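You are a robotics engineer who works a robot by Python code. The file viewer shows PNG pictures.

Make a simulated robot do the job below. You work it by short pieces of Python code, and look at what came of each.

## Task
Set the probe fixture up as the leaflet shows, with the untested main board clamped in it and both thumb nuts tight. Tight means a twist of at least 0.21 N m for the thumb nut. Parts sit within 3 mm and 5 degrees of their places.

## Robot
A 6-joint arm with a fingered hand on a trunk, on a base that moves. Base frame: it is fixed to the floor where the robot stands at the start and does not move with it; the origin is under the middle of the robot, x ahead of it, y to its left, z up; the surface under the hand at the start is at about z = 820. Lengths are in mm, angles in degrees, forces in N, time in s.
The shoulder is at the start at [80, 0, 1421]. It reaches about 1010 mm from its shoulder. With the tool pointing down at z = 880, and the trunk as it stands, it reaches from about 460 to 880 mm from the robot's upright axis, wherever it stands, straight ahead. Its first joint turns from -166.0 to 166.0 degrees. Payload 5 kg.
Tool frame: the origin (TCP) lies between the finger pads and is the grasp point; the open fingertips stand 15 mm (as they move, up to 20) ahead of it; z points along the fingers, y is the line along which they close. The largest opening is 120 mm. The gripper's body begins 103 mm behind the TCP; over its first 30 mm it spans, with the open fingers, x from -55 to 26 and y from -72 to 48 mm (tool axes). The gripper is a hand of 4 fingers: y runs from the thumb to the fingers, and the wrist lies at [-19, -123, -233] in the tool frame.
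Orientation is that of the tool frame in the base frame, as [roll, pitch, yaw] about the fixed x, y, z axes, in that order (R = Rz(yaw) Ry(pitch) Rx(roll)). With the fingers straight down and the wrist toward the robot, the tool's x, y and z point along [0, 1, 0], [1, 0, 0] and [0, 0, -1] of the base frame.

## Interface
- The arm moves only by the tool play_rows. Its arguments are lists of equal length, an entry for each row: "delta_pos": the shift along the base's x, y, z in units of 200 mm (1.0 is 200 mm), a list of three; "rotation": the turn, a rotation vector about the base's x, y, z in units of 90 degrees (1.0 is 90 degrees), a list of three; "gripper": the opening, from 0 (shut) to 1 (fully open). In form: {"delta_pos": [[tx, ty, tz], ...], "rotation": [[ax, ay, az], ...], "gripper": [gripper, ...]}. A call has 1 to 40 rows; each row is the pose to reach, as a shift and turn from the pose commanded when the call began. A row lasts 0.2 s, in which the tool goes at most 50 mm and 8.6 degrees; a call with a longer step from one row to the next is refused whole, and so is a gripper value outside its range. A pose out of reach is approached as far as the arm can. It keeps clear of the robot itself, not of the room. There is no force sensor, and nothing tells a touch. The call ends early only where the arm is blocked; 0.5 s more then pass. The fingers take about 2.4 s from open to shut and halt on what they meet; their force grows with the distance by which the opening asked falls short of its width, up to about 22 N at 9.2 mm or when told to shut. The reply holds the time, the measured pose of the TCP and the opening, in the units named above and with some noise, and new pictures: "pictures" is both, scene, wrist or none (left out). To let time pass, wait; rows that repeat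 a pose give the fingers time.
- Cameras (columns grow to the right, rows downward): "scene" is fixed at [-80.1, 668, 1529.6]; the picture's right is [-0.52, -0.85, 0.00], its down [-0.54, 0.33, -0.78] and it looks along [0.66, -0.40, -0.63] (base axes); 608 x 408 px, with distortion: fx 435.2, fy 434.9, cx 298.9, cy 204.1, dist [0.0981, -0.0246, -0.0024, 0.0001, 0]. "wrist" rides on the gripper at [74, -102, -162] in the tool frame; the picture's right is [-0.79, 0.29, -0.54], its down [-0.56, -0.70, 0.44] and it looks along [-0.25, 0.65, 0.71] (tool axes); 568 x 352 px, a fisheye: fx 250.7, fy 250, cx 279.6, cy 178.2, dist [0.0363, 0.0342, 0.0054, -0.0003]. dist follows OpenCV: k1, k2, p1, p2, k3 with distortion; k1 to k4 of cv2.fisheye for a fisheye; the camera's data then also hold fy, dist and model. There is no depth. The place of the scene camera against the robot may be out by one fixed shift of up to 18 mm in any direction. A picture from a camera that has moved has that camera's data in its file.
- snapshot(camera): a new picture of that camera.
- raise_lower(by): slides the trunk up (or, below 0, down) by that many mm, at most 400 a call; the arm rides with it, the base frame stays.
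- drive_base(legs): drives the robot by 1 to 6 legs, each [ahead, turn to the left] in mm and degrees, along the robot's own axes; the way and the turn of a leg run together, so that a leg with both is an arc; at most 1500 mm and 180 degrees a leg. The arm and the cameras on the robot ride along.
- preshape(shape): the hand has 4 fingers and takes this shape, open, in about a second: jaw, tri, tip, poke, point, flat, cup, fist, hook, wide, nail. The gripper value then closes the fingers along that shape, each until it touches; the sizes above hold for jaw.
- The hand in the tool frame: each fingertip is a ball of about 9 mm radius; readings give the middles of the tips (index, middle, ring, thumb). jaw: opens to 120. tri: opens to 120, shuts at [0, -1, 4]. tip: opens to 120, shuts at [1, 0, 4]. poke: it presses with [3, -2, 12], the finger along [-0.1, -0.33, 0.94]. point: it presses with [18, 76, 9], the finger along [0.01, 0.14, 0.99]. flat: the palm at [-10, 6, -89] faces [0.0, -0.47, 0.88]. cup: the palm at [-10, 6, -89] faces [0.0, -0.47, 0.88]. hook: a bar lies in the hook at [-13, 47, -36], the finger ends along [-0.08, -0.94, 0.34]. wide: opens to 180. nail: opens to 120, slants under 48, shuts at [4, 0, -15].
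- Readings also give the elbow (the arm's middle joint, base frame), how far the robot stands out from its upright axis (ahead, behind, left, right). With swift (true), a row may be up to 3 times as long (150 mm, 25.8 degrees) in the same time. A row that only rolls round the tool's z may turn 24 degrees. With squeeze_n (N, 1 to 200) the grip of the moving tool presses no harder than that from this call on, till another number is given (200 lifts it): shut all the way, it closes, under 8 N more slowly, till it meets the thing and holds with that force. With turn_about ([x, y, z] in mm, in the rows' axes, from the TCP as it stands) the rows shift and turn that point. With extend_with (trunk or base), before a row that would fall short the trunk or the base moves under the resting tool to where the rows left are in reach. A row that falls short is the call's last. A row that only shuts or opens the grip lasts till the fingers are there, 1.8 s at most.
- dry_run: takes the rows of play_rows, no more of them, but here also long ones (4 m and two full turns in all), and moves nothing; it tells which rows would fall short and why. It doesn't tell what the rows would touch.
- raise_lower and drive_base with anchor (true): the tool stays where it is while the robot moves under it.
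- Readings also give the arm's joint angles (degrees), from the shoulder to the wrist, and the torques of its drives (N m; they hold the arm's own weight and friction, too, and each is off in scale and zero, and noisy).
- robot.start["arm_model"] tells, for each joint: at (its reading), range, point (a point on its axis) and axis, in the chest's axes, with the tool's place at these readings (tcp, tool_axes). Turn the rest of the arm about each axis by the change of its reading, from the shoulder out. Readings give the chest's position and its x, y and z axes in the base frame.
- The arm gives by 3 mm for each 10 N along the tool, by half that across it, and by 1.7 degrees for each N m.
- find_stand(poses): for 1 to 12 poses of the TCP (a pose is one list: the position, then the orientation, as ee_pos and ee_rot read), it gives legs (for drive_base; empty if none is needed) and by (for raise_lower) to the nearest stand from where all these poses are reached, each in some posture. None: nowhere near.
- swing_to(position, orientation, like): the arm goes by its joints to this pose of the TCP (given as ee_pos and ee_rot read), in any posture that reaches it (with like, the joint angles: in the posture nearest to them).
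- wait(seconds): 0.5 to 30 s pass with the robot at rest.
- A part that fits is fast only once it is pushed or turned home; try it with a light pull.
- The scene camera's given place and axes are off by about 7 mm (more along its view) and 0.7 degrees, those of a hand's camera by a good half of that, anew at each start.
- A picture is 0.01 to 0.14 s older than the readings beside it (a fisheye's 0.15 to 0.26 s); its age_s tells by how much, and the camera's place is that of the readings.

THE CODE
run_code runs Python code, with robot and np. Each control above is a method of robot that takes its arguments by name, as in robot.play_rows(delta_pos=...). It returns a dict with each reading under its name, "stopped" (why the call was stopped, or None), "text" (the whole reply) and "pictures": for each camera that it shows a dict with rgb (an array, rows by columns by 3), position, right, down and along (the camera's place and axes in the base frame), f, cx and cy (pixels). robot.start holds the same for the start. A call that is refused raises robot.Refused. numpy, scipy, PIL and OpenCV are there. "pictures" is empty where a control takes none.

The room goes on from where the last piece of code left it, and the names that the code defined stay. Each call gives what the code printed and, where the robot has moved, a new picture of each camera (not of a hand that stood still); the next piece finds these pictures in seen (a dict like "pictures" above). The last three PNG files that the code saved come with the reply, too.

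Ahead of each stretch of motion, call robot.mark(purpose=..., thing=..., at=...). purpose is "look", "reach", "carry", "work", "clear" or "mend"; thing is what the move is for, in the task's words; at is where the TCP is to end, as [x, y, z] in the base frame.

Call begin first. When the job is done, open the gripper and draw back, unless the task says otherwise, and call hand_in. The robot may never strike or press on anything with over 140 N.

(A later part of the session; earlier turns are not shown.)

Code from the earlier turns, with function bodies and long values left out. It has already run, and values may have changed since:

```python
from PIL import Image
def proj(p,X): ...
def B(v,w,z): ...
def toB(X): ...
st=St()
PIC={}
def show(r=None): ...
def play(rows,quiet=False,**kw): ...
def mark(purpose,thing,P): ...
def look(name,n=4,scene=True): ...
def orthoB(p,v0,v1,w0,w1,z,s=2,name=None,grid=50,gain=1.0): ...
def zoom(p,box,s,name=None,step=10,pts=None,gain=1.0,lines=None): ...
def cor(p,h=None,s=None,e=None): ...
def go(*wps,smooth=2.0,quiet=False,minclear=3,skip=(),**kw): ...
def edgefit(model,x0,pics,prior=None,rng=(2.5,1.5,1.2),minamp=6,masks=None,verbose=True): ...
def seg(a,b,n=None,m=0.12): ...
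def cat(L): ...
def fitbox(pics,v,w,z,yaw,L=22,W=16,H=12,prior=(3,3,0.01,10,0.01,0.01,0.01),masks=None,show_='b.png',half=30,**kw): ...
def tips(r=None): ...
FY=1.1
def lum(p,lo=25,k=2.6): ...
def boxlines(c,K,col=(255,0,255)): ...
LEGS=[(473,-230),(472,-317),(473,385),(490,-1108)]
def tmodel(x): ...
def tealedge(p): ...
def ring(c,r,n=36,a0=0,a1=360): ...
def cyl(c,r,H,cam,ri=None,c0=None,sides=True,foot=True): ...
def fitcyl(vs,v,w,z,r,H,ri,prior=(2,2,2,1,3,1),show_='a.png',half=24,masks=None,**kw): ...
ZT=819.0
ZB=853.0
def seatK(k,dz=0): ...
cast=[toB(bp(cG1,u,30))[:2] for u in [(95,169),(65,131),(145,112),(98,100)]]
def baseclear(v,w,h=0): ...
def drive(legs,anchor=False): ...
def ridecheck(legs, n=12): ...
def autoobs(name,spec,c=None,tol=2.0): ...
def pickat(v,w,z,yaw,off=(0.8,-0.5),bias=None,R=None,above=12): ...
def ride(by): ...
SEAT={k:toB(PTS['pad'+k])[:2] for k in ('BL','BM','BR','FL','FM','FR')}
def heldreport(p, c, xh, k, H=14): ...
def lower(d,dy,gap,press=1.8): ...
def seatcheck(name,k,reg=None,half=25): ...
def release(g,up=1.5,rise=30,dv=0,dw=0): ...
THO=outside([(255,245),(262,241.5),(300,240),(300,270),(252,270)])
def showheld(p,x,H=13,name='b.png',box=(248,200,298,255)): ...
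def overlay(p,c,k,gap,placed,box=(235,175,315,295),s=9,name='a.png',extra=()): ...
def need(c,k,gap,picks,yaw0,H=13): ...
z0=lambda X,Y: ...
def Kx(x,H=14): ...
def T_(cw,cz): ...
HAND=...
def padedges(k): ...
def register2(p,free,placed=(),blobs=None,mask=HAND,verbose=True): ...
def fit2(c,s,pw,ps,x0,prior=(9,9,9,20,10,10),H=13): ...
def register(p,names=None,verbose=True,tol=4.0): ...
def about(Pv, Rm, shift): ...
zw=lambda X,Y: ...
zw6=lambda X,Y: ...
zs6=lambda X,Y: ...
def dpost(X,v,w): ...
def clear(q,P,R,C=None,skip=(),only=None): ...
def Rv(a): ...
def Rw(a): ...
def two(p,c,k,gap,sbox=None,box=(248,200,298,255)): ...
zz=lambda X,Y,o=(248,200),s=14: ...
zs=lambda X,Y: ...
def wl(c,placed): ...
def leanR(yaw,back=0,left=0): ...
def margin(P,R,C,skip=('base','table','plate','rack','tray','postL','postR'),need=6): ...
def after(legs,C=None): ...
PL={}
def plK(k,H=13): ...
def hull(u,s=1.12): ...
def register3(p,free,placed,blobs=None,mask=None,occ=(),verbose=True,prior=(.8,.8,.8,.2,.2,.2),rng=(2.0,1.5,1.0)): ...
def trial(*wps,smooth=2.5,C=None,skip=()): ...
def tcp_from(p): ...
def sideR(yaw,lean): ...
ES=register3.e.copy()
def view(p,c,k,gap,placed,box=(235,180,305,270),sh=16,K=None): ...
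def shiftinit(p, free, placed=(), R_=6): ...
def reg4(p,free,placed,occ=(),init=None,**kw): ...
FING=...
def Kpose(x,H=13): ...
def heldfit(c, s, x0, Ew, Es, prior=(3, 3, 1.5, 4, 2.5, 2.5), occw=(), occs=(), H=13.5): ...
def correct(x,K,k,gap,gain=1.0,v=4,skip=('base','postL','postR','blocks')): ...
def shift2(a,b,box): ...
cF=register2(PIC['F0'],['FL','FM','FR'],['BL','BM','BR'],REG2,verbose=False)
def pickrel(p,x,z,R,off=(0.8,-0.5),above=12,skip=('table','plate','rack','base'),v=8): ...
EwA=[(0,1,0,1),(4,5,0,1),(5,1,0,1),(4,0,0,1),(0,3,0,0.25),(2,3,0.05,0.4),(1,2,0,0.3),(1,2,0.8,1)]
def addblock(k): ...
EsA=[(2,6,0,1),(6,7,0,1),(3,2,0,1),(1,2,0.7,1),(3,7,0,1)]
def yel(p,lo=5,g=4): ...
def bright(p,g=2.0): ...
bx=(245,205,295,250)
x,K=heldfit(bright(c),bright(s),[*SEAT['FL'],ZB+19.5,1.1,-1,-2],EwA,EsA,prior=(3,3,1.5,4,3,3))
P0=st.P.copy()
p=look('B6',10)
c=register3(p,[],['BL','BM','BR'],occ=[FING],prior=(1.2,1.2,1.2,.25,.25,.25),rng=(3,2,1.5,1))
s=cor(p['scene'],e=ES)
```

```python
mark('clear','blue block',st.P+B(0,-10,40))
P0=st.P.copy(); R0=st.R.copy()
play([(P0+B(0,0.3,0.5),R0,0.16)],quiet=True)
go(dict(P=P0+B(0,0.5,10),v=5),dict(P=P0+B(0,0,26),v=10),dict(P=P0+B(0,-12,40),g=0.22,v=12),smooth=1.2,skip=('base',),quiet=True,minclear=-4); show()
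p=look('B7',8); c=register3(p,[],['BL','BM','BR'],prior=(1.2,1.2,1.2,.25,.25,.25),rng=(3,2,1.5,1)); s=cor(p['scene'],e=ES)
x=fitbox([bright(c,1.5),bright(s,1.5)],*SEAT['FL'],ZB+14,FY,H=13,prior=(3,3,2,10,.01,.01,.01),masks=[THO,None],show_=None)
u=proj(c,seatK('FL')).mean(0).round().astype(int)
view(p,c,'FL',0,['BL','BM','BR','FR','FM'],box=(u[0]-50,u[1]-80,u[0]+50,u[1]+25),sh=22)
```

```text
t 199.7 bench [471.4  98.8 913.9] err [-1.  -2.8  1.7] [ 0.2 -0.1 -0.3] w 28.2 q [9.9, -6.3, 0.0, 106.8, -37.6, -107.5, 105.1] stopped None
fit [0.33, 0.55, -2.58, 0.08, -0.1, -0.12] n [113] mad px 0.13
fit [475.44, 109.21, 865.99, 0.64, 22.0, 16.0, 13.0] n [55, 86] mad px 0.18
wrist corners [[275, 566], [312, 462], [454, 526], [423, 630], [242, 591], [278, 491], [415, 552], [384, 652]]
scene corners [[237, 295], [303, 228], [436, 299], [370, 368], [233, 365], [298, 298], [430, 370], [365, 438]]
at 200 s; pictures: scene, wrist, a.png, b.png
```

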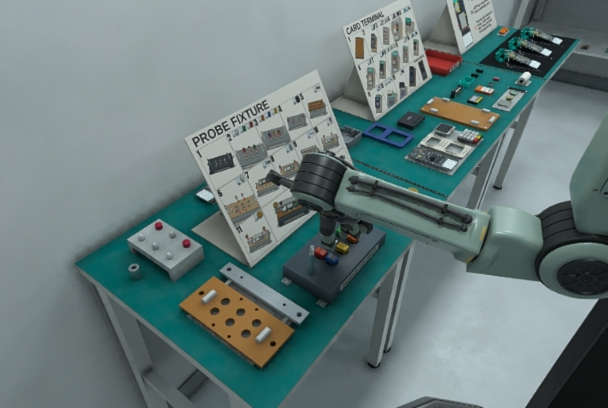

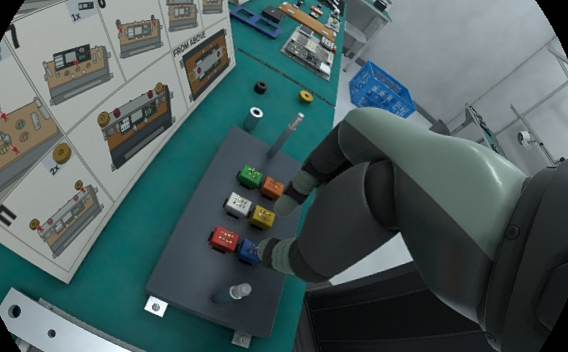

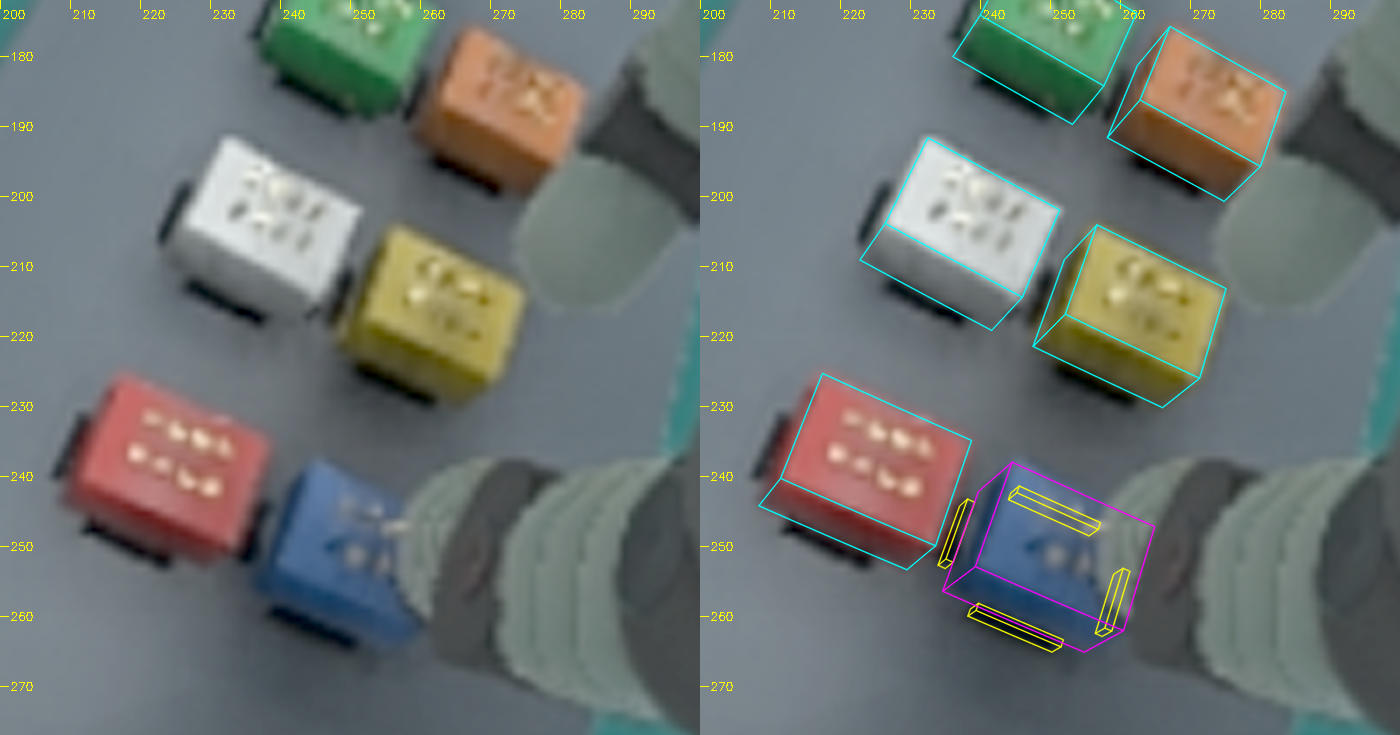

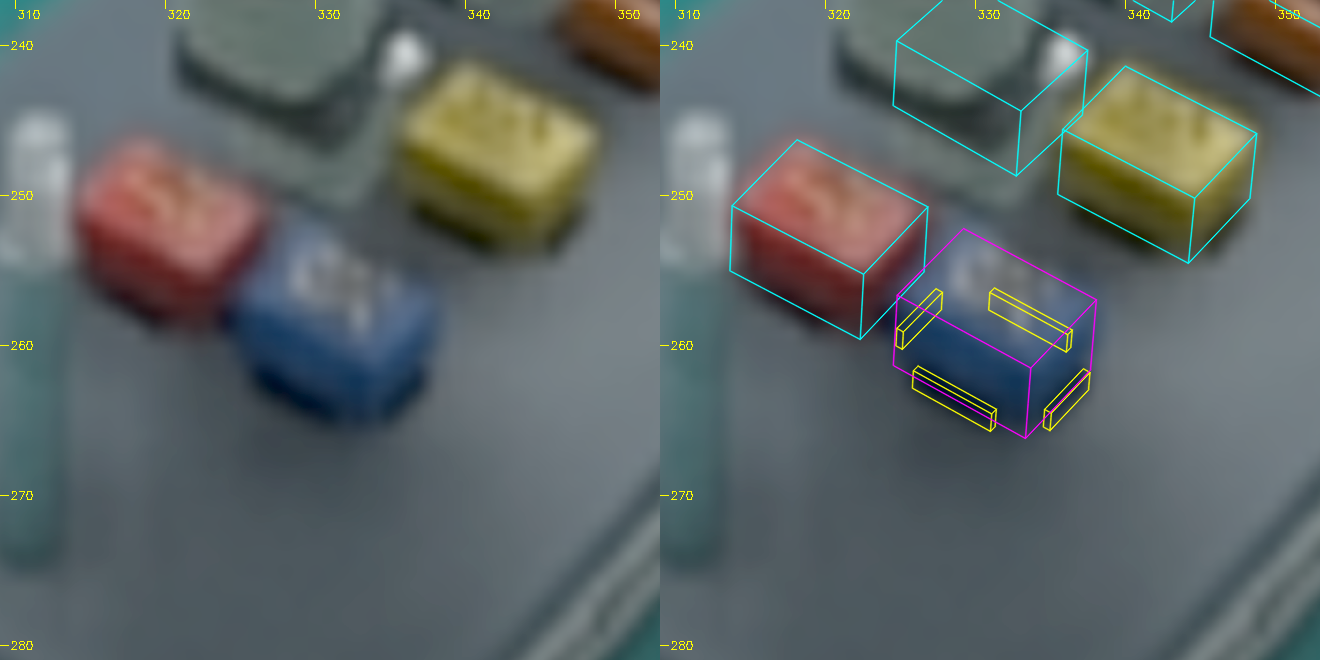

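```python
PL['FL']=x[:4].copy(); PL['FL'][2]=ZB+14; addblock('FL')
CR={}
CR['B7']=c; CR['F0']=cF
for n in ('B4','Y9','Y5','B6'): CR[n]=register3(PIC[n],[],['BL','BM','BR'],occ=[FING] if n!='Y9' else [],prior=(1.2,1.2,1.2,.25,.25,.25),rng=(3,2,1.5,1))
CR['Y1']=register3(PIC['Y1'],[],['BL','BM','BR'],prior=(1.2,1.2,1.2,.25,.25,.25),rng=(3,2,1.5,1))
CR['O8']=reg4(PIC['O8'],['FM','FL'],[],init=['FM','FL'])
POST={'L':np.array([488.7,162]),'R':np.array([492,-22.])}
def postview(c,k,s=6,half=None):
    a,b=proj(c,[B(*POST[k],ZB),B(*POST[k],931)]); m=(a+b)/2; h=half or 38
    return zoom(c,(m[0]-h,m[1]-h,m[0]+h,m[1]+h),456/(2*h) if half else 6,gain=1.4,pts=proj(c,[B(*POST[k],z) for z in (ZB,910,931)]))[:450,:450]
Image.fromarray(np.vstack([np.hstack([postview(CR[n],'L') for n in ('F0','B7','B4')]),np.hstack([postview(CR[n],'L') for n in ('Y9','O8','Y1')])])).save('a.png')
Image.fromarray(np.vstack([np.hstack([postview(CR[n],'R') for n in ('F0','B7','B4')]),np.hstack([postview(CR[n],'R') for n in ('Y9','O8','Y1')])])).save('b.png')
```

```text
fit [-0.51, 1.53, -1.0, 0.05, -0.09, -0.12] n [119] mad px 0.12
fit [0.25, 0.21, -5.37, 0.16, -0.16, -0.09] n [116] mad px 0.12
fit [1.71, -1.87, -0.35, 0.17, -0.11, -0.06] n [118] mad px 0.11
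fit [-0.46, 0.56, -1.98, 0.05, -0.05, -0.03] n [115] mad px 0.12
fit [-2.36, 1.05, -0.47, 0.27, 0.23, -0.18] n [111] mad px 0.12
shift (np.float64(0.5), np.float64(-1.5)) [ 0.3 -0.4 -0.3 -0.2 -0.1 -0.1]
fit [0.29, 0.93, -0.74, -0.03, 0.07, -0.11] n [133] mad px 0.18
at 200 s; pictures: a.png, b.png
```

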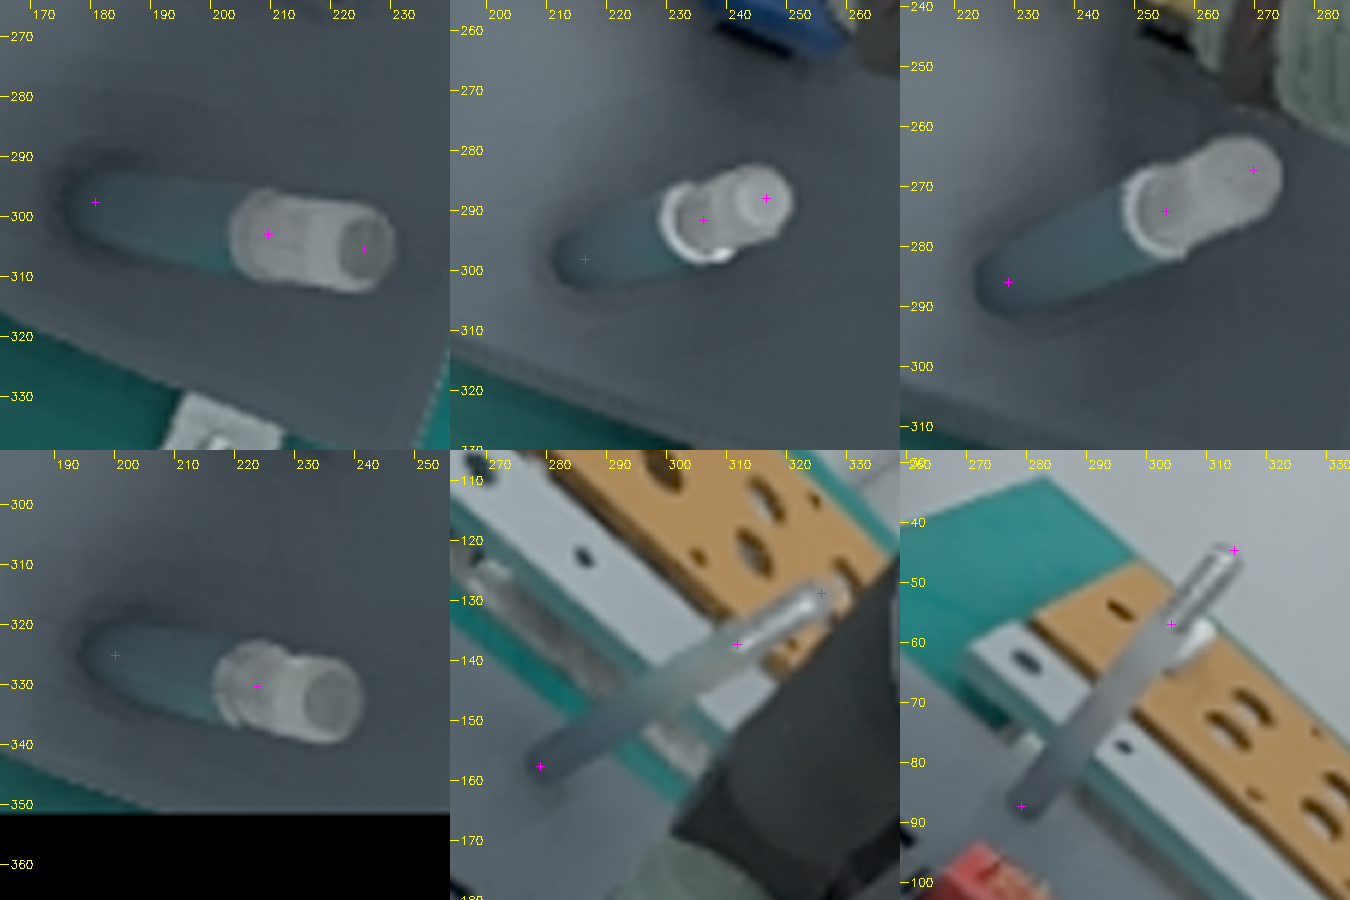

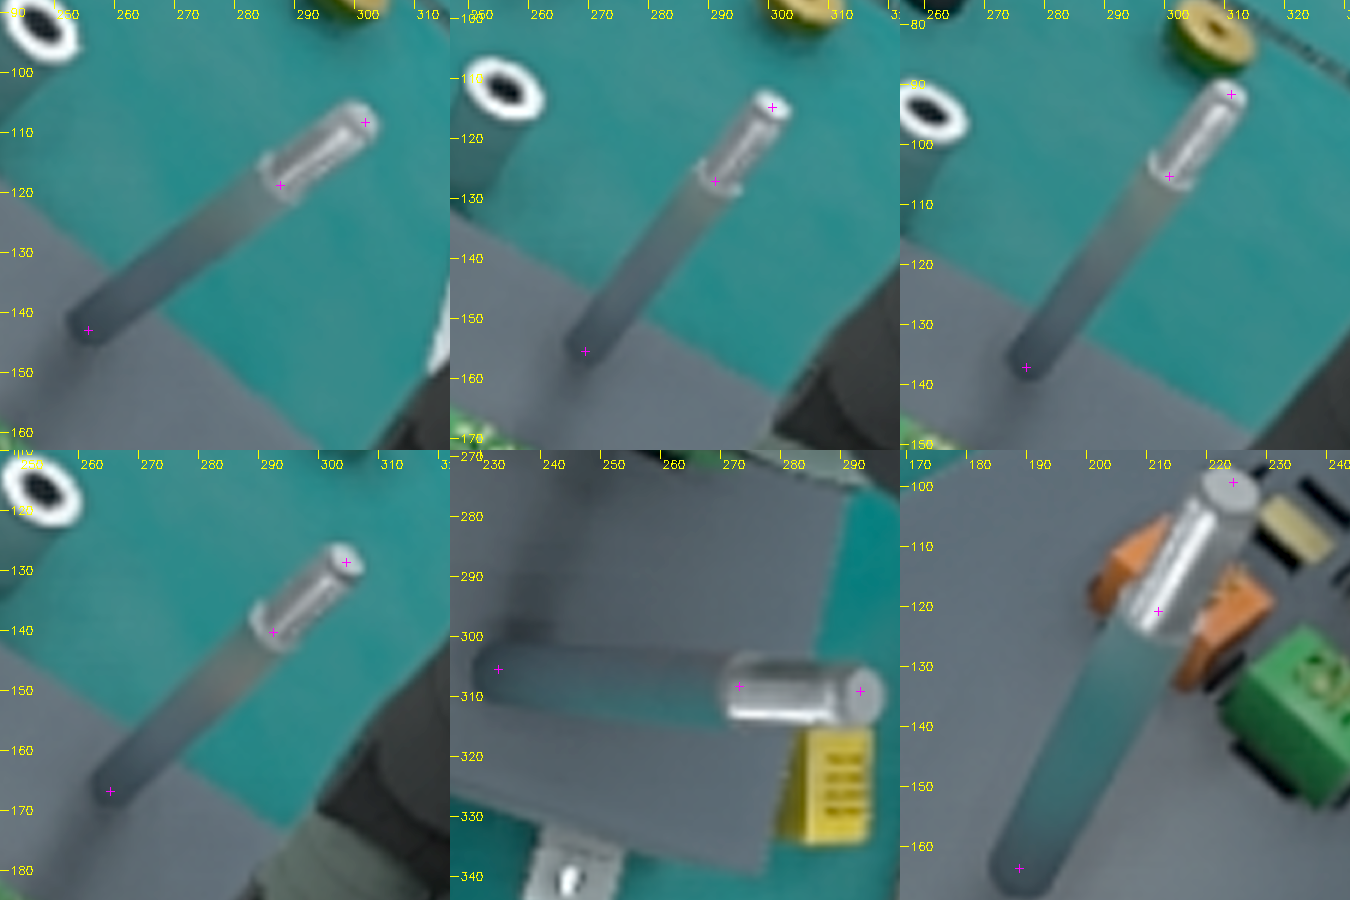

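```python
def sides(cen,r,z0,z1,cam,n=10):
    d=cam-cen; a=np.arctan2(d[1],d[0]); L=[]
    for s_ in (-np.pi/2,np.pi/2):
        e=cen+r*np.array([np.cos(a+s_),np.sin(a+s_),0]); L.append(seg([e[0],e[1],z0],[e[0],e[1],z1],n))
    return L
def postmodel(x,q,v0,w0):
    cen=B(x[0],x[1],0); cam=q['position']; d=cam-B(v0,w0,0); a=np.degrees(np.arctan2(d[1],d[0]))
    L=sides(cen,x[2],ZB+2,906,cam,14)+sides(cen,x[3],916,928,cam,6)+[ring(B(x[0],x[1],ZB),x[2],8,a-60,a+60),ring(B(x[0],x[1],x[4]),x[5],16)]
    return cat(L)
for k,ns in (('L',('F0','B7','B4','Y9','O8','Y1')),('R',('F0','B7','B4','Y9','O8','Y1'))):
    vs=[CR[n] for n in ns]
    x=edgefit(lambda x:[postmodel(x,q,*POST[k]) for q in vs],[*POST[k],5,4,931,3.1],vs,[2,2,1,1,2,1],rng=(1.5,1.0,0.8)); POST[k]=x[:2]
print(POST,np.linalg.norm(POST['L']-POST['R']),(POST['L']+POST['R'])/2,np.mean([SEAT[k] for k in SEAT],0))
vs=[cor(PIC['Y2']),cor(PIC['Y3']),cor(PIC['Y4']),cor(PIC['Y1'])]
for q in vs: fitcyl([q],536,-93,849,10,30,5.3,prior=(3,3,.01,1,.01,1),show_=None)
x=fitcyl([bright(cor(PIC['Y2']),2.5)],552,-189,833,10,14,5.3,prior=(3,3,.01,1,.01,1),show_='b.png',masks=[THO])
Image.fromarray(np.hstack([zoom(PIC['O2'],(270,260,325,305),11,gain=1.2),zoom(PIC['Y4'],(185,222,240,267),11,gain=1.2)])).save('a.png')
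```

```text
fit [488.87, 162.16, 4.71, 3.98, 931.02, 3.0] n [36, 43, 42, 48, 42, 56] mad px 0.09
fit [492.44, -22.54, 4.72, 3.86, 931.14, 2.91] n [59, 60, 60, 61, 38, 55] mad px 0.1
{'L': array([488.9, 162.2]), 'R': array([492.4, -22.5])} 184.74001026322398 [490.7  69.8] [490.8  70. ]
fit [535.89, -92.42, 849.0, 9.5, 30.0, 6.12] n [25] mad px 0.12
fit [535.84, -93.32, 849.0, 9.48, 30.0, 5.98] n [24] mad px 0.17
fit [536.85, -93.7, 849.0, 9.9, 30.0, 5.36] n [23] mad px 0.23
fit [536.52, -91.78, 849.0, 9.49, 30.0, 5.57] n [75] mad px 0.12
fit [553.88, -186.31, 833.0, 11.01, 14.0, 5.51] n [74] mad px 0.21
at 200 s; pictures: b.png, a.png
```

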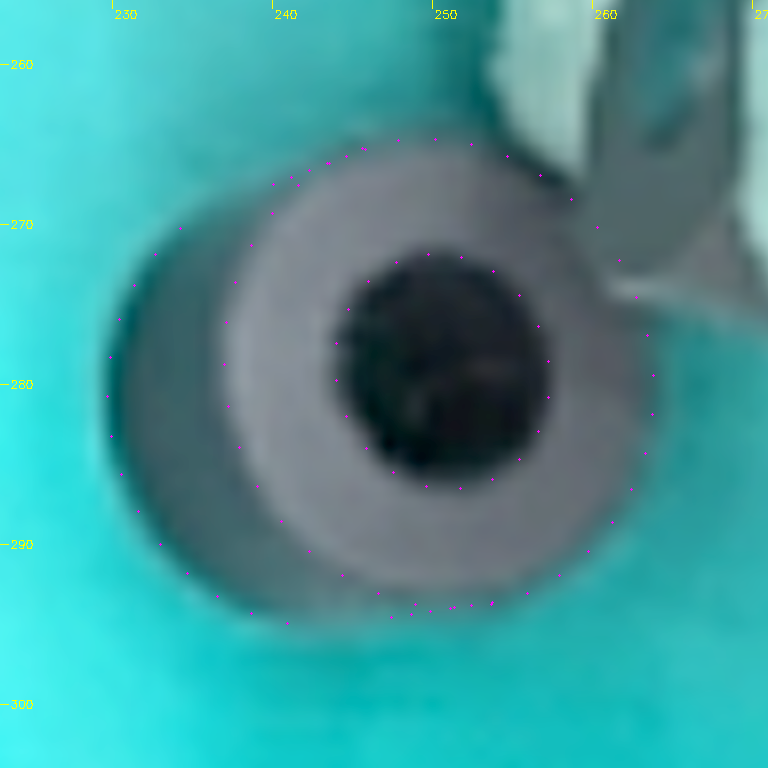

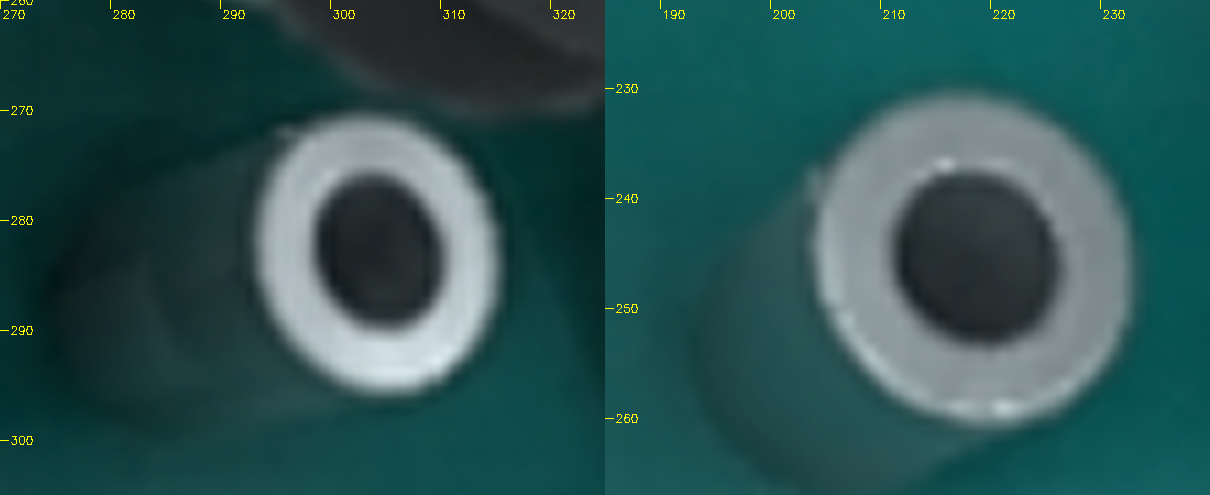

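```python
print(LEGS,cast)
zoom(PIC['O4'],(0,120,300,330),4,'a.png',gain=1.3)
orthoB(cor(PIC['O4']),780,1060,350,900,0,2,'b.png',20,1.3)
orthoB(cor(PIC['B3']),780,1000,-100,480,ZT,2.4,'c.png',20,1.5)
```

```text
[(473, -230), (472, -317), (473, 385), (490, -1108)] [array([138.9, 453.2]), array([-72. , 591.7]), array([251. , 858.5]), array([ -7.8, 831.2])]
at 200 s; pictures: a.png, b.png, c.png
```

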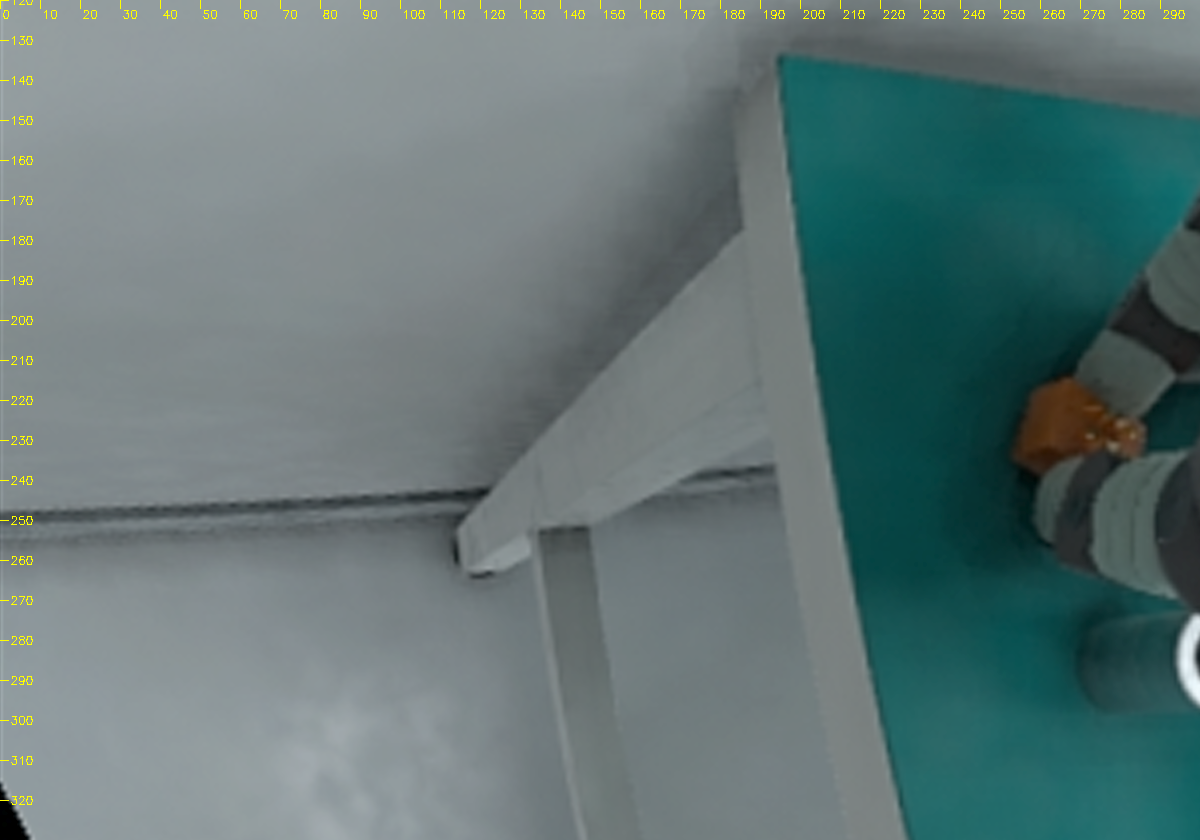

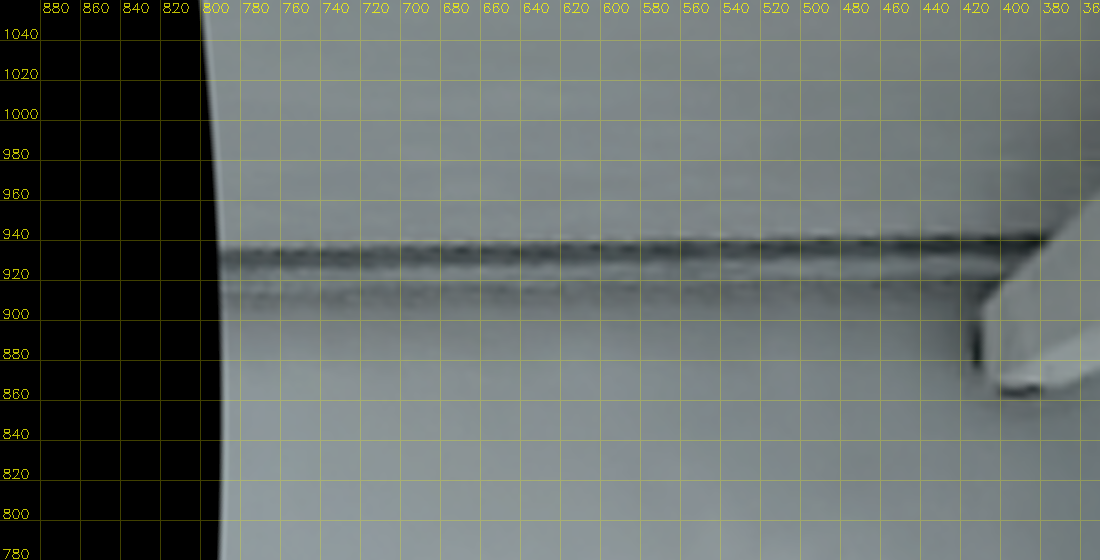

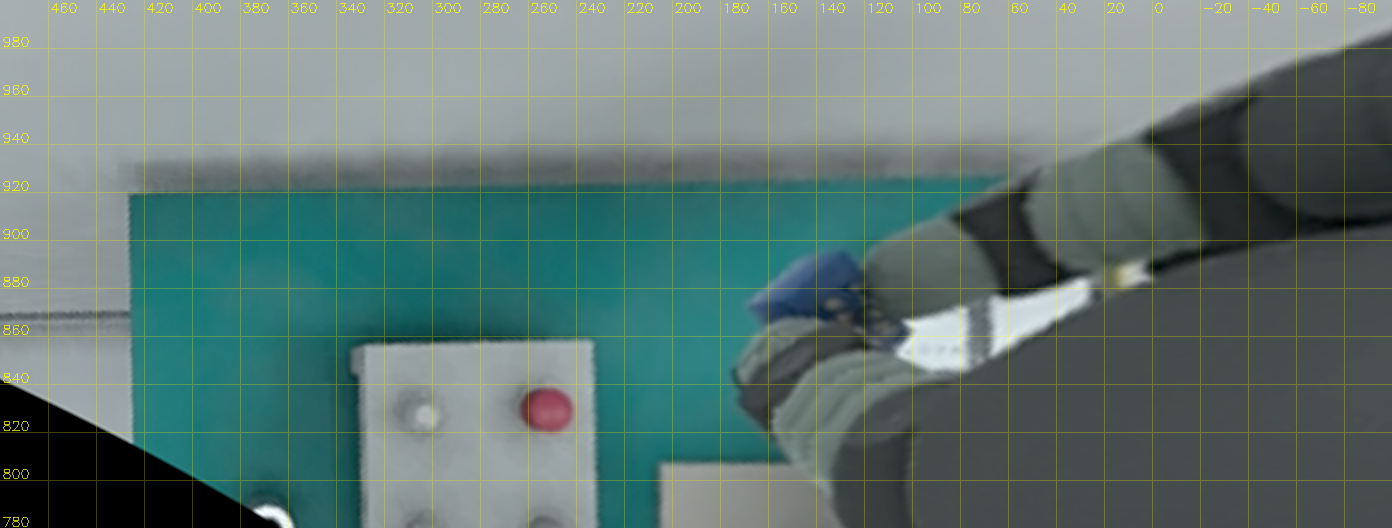

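```python
ims=[]
for n in ('O1','O3b','O2','O4','B3'):
    q=cor(PIC[n]); print(n,toB(q['position'])); ims.append(orthoB(q,880,980,480,700,90,3,None,10,1.5))
for n in ('O5','O8'):
    q=cor(PIC[n]); print(n,toB(q['position'])); ims.append(orthoB(q,880,980,1500,1720,90,3,None,10,1.5))
ims.append(orthoB(cor(PIC['S2']),880,980,480,700,90,3,None,10,1.5))
Image.fromarray(np.vstack([np.hstack(ims[i:i+2]) for i in range(0,8,2)])).save('a.png')
```

```text
O1 [ 797.6  495.3 1030.5]
O3b [ 796.9  495.1 1030.9]
O2 [ 793.3  483.6 1013. ]
O4 [809.6 509.4 989.5]
B3 [ 841.6  379.6 1180.4]
O5 [ 376.9  -72.1 1038.4]
O8 [ 374.2  -53.1 1059.2]
at 200 s; pictures: a.png
```

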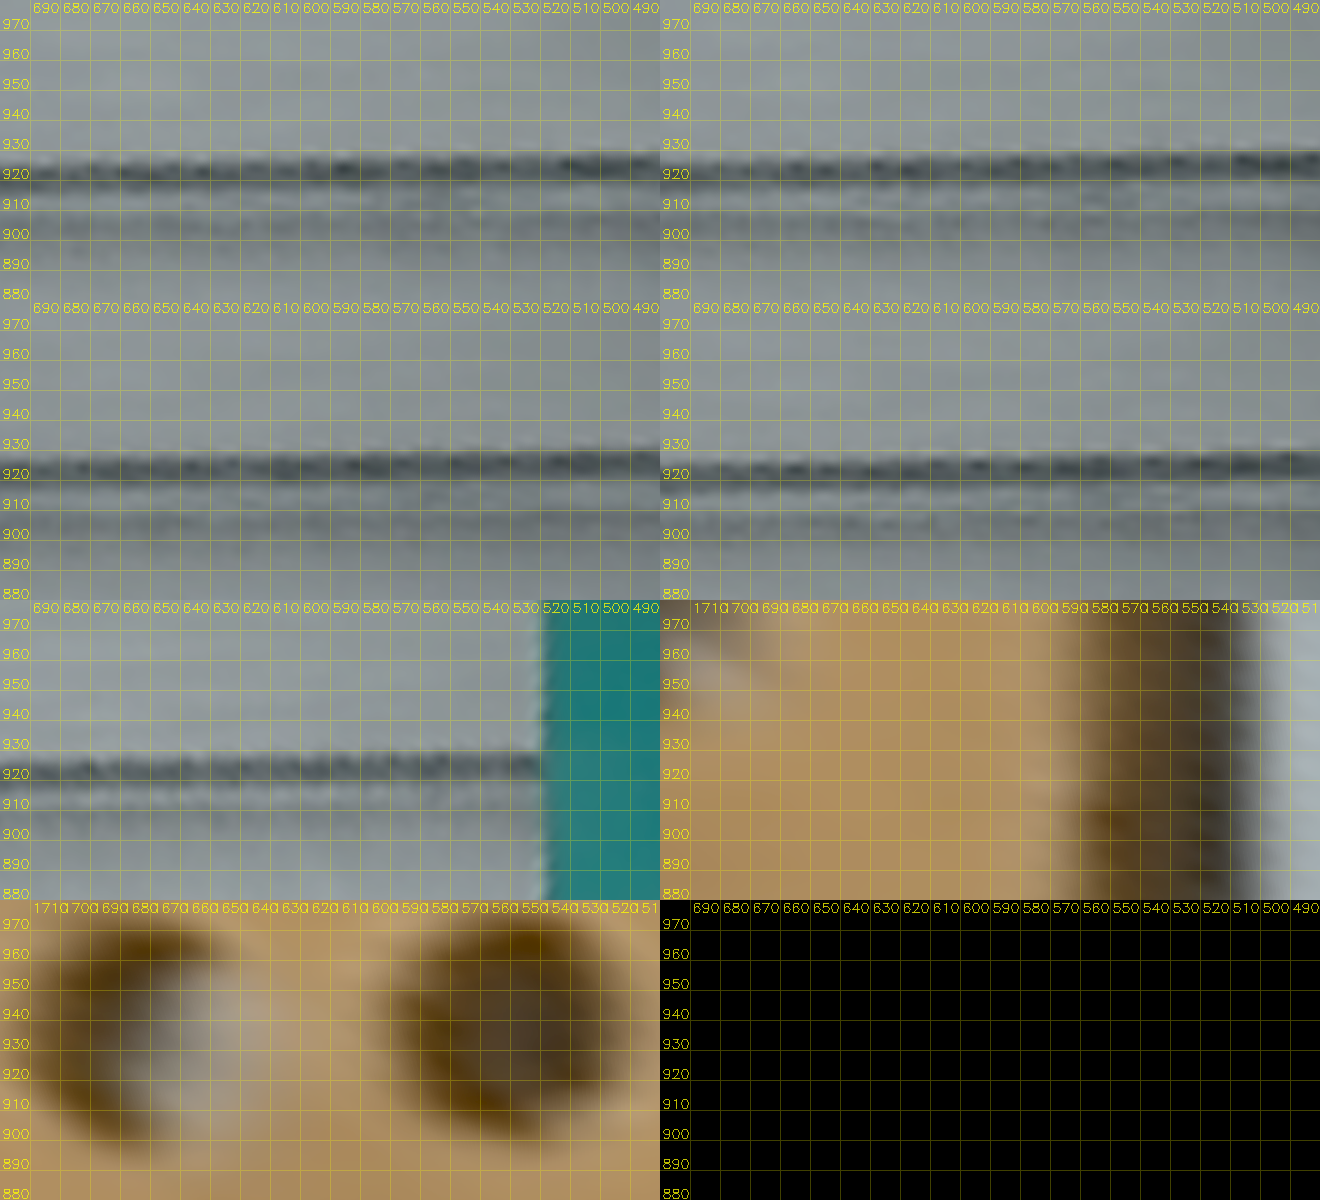

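```python
for n,q in PIC.items():
    if not isinstance(q,dict) or q.get('model')!='fisheye': continue
    c_=cor(q); X=B(868,57,834); u=proj(c_,X)[0]; cp=toB(c_['position'])
    if cp[0]>700 : print(n,cp,u.round(),HAND(u[None])[0])
s=cor(PIC['S2']); zoom(s,(180,170,240,225),20,'b.png',gain=1.3)
```

```text
L1 [ 761.1  307.6 1328.5] [219. 212.] True
L1t [ 761.4  306.7 1329.1] [219. 213.] True
G2 [ 741.9 -316.9 1191.4] [239. 120.] True
G3 [ 742.8 -316.6 1041.1] [276.  67.] True
G4 [ 739.3 -305.9 1001.3] [290.  53.] True
G5 [ 739.  -305.8 1001.2] [290.  53.] True
G6 [ 738.8 -310.8 1036.4] [278.  68.] True
Wh1 [ 754.3  396.6 1035.6] [209.  38.] True
Wh2 [757.2 389.2 999.6] [214.  19.] True
Wh3 [ 755.1  389.  1038.5] [203.  39.] True
O1 [ 797.6  495.3 1030.5] [400. 186.] False
O2 [ 793.3  483.6 1013. ] [415. 174.] False
O3 [ 796.9  495.1 1030.9] [400. 186.] False
O3b [ 796.9  495.1 1030.9] [400. 186.] False
O4 [809.6 509.4 989.5] [398. 192.] False
B1 [ 838.   320.5 1031.4] [340. 178.] False
B2 [ 835.1  318.1 1008.3] [348. 167.] False
B3 [ 841.6  379.6 1180.4] [305. 209.] False
at 200 s; pictures: b.png
```

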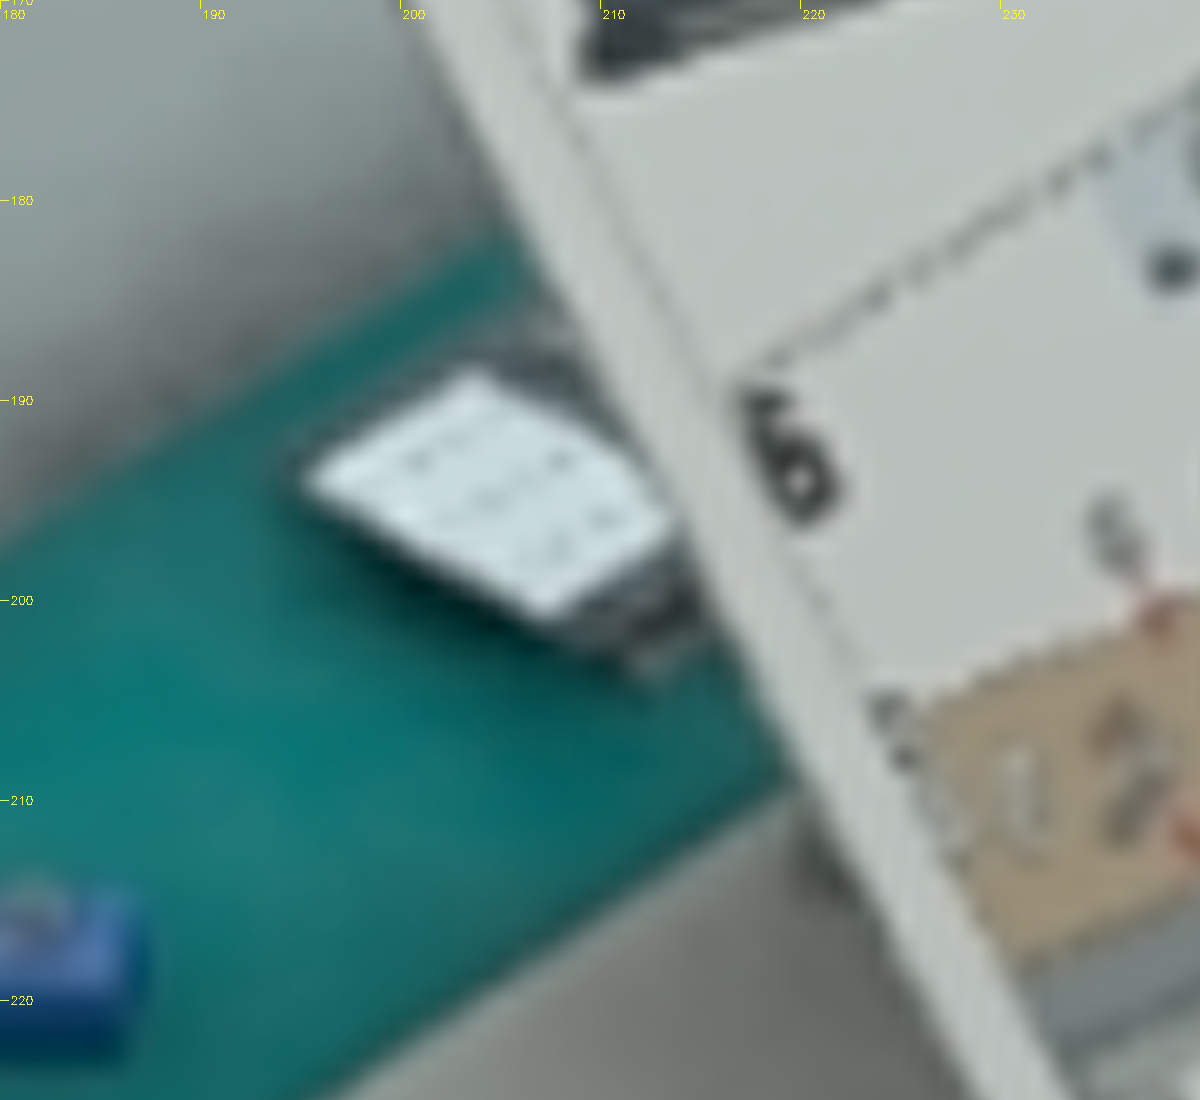

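```python
def around(n,X,hx,hy,s,gain=1.4):
    q=cor(PIC[n]); u=proj(q,X)[0].round(); return zoom(q,(u[0]-hx,u[1]-hy,u[0]+hx,u[1]+hy),s,gain=gain)
X=B(868,57,834)
Image.fromarray(np.vstack([np.hstack([around(n,X,40,30,9) for n in ('G2','G4')]),np.hstack([around(n,X,40,30,9) for n in ('Wh1','L1')])])).save('a.png')
Image.fromarray(np.vstack([PIC['G2']['rgb'],PIC['G3']['rgb']]).repeat(2,0).repeat(2,1)).save('b.png')
Image.fromarray(np.vstack([PIC['Wh1']['rgb'],PIC['L1']['rgb']]).repeat(2,0).repeat(2,1)).save('c.png')
```

```text
at 200 s; pictures: a.png, b.png, c.png
```

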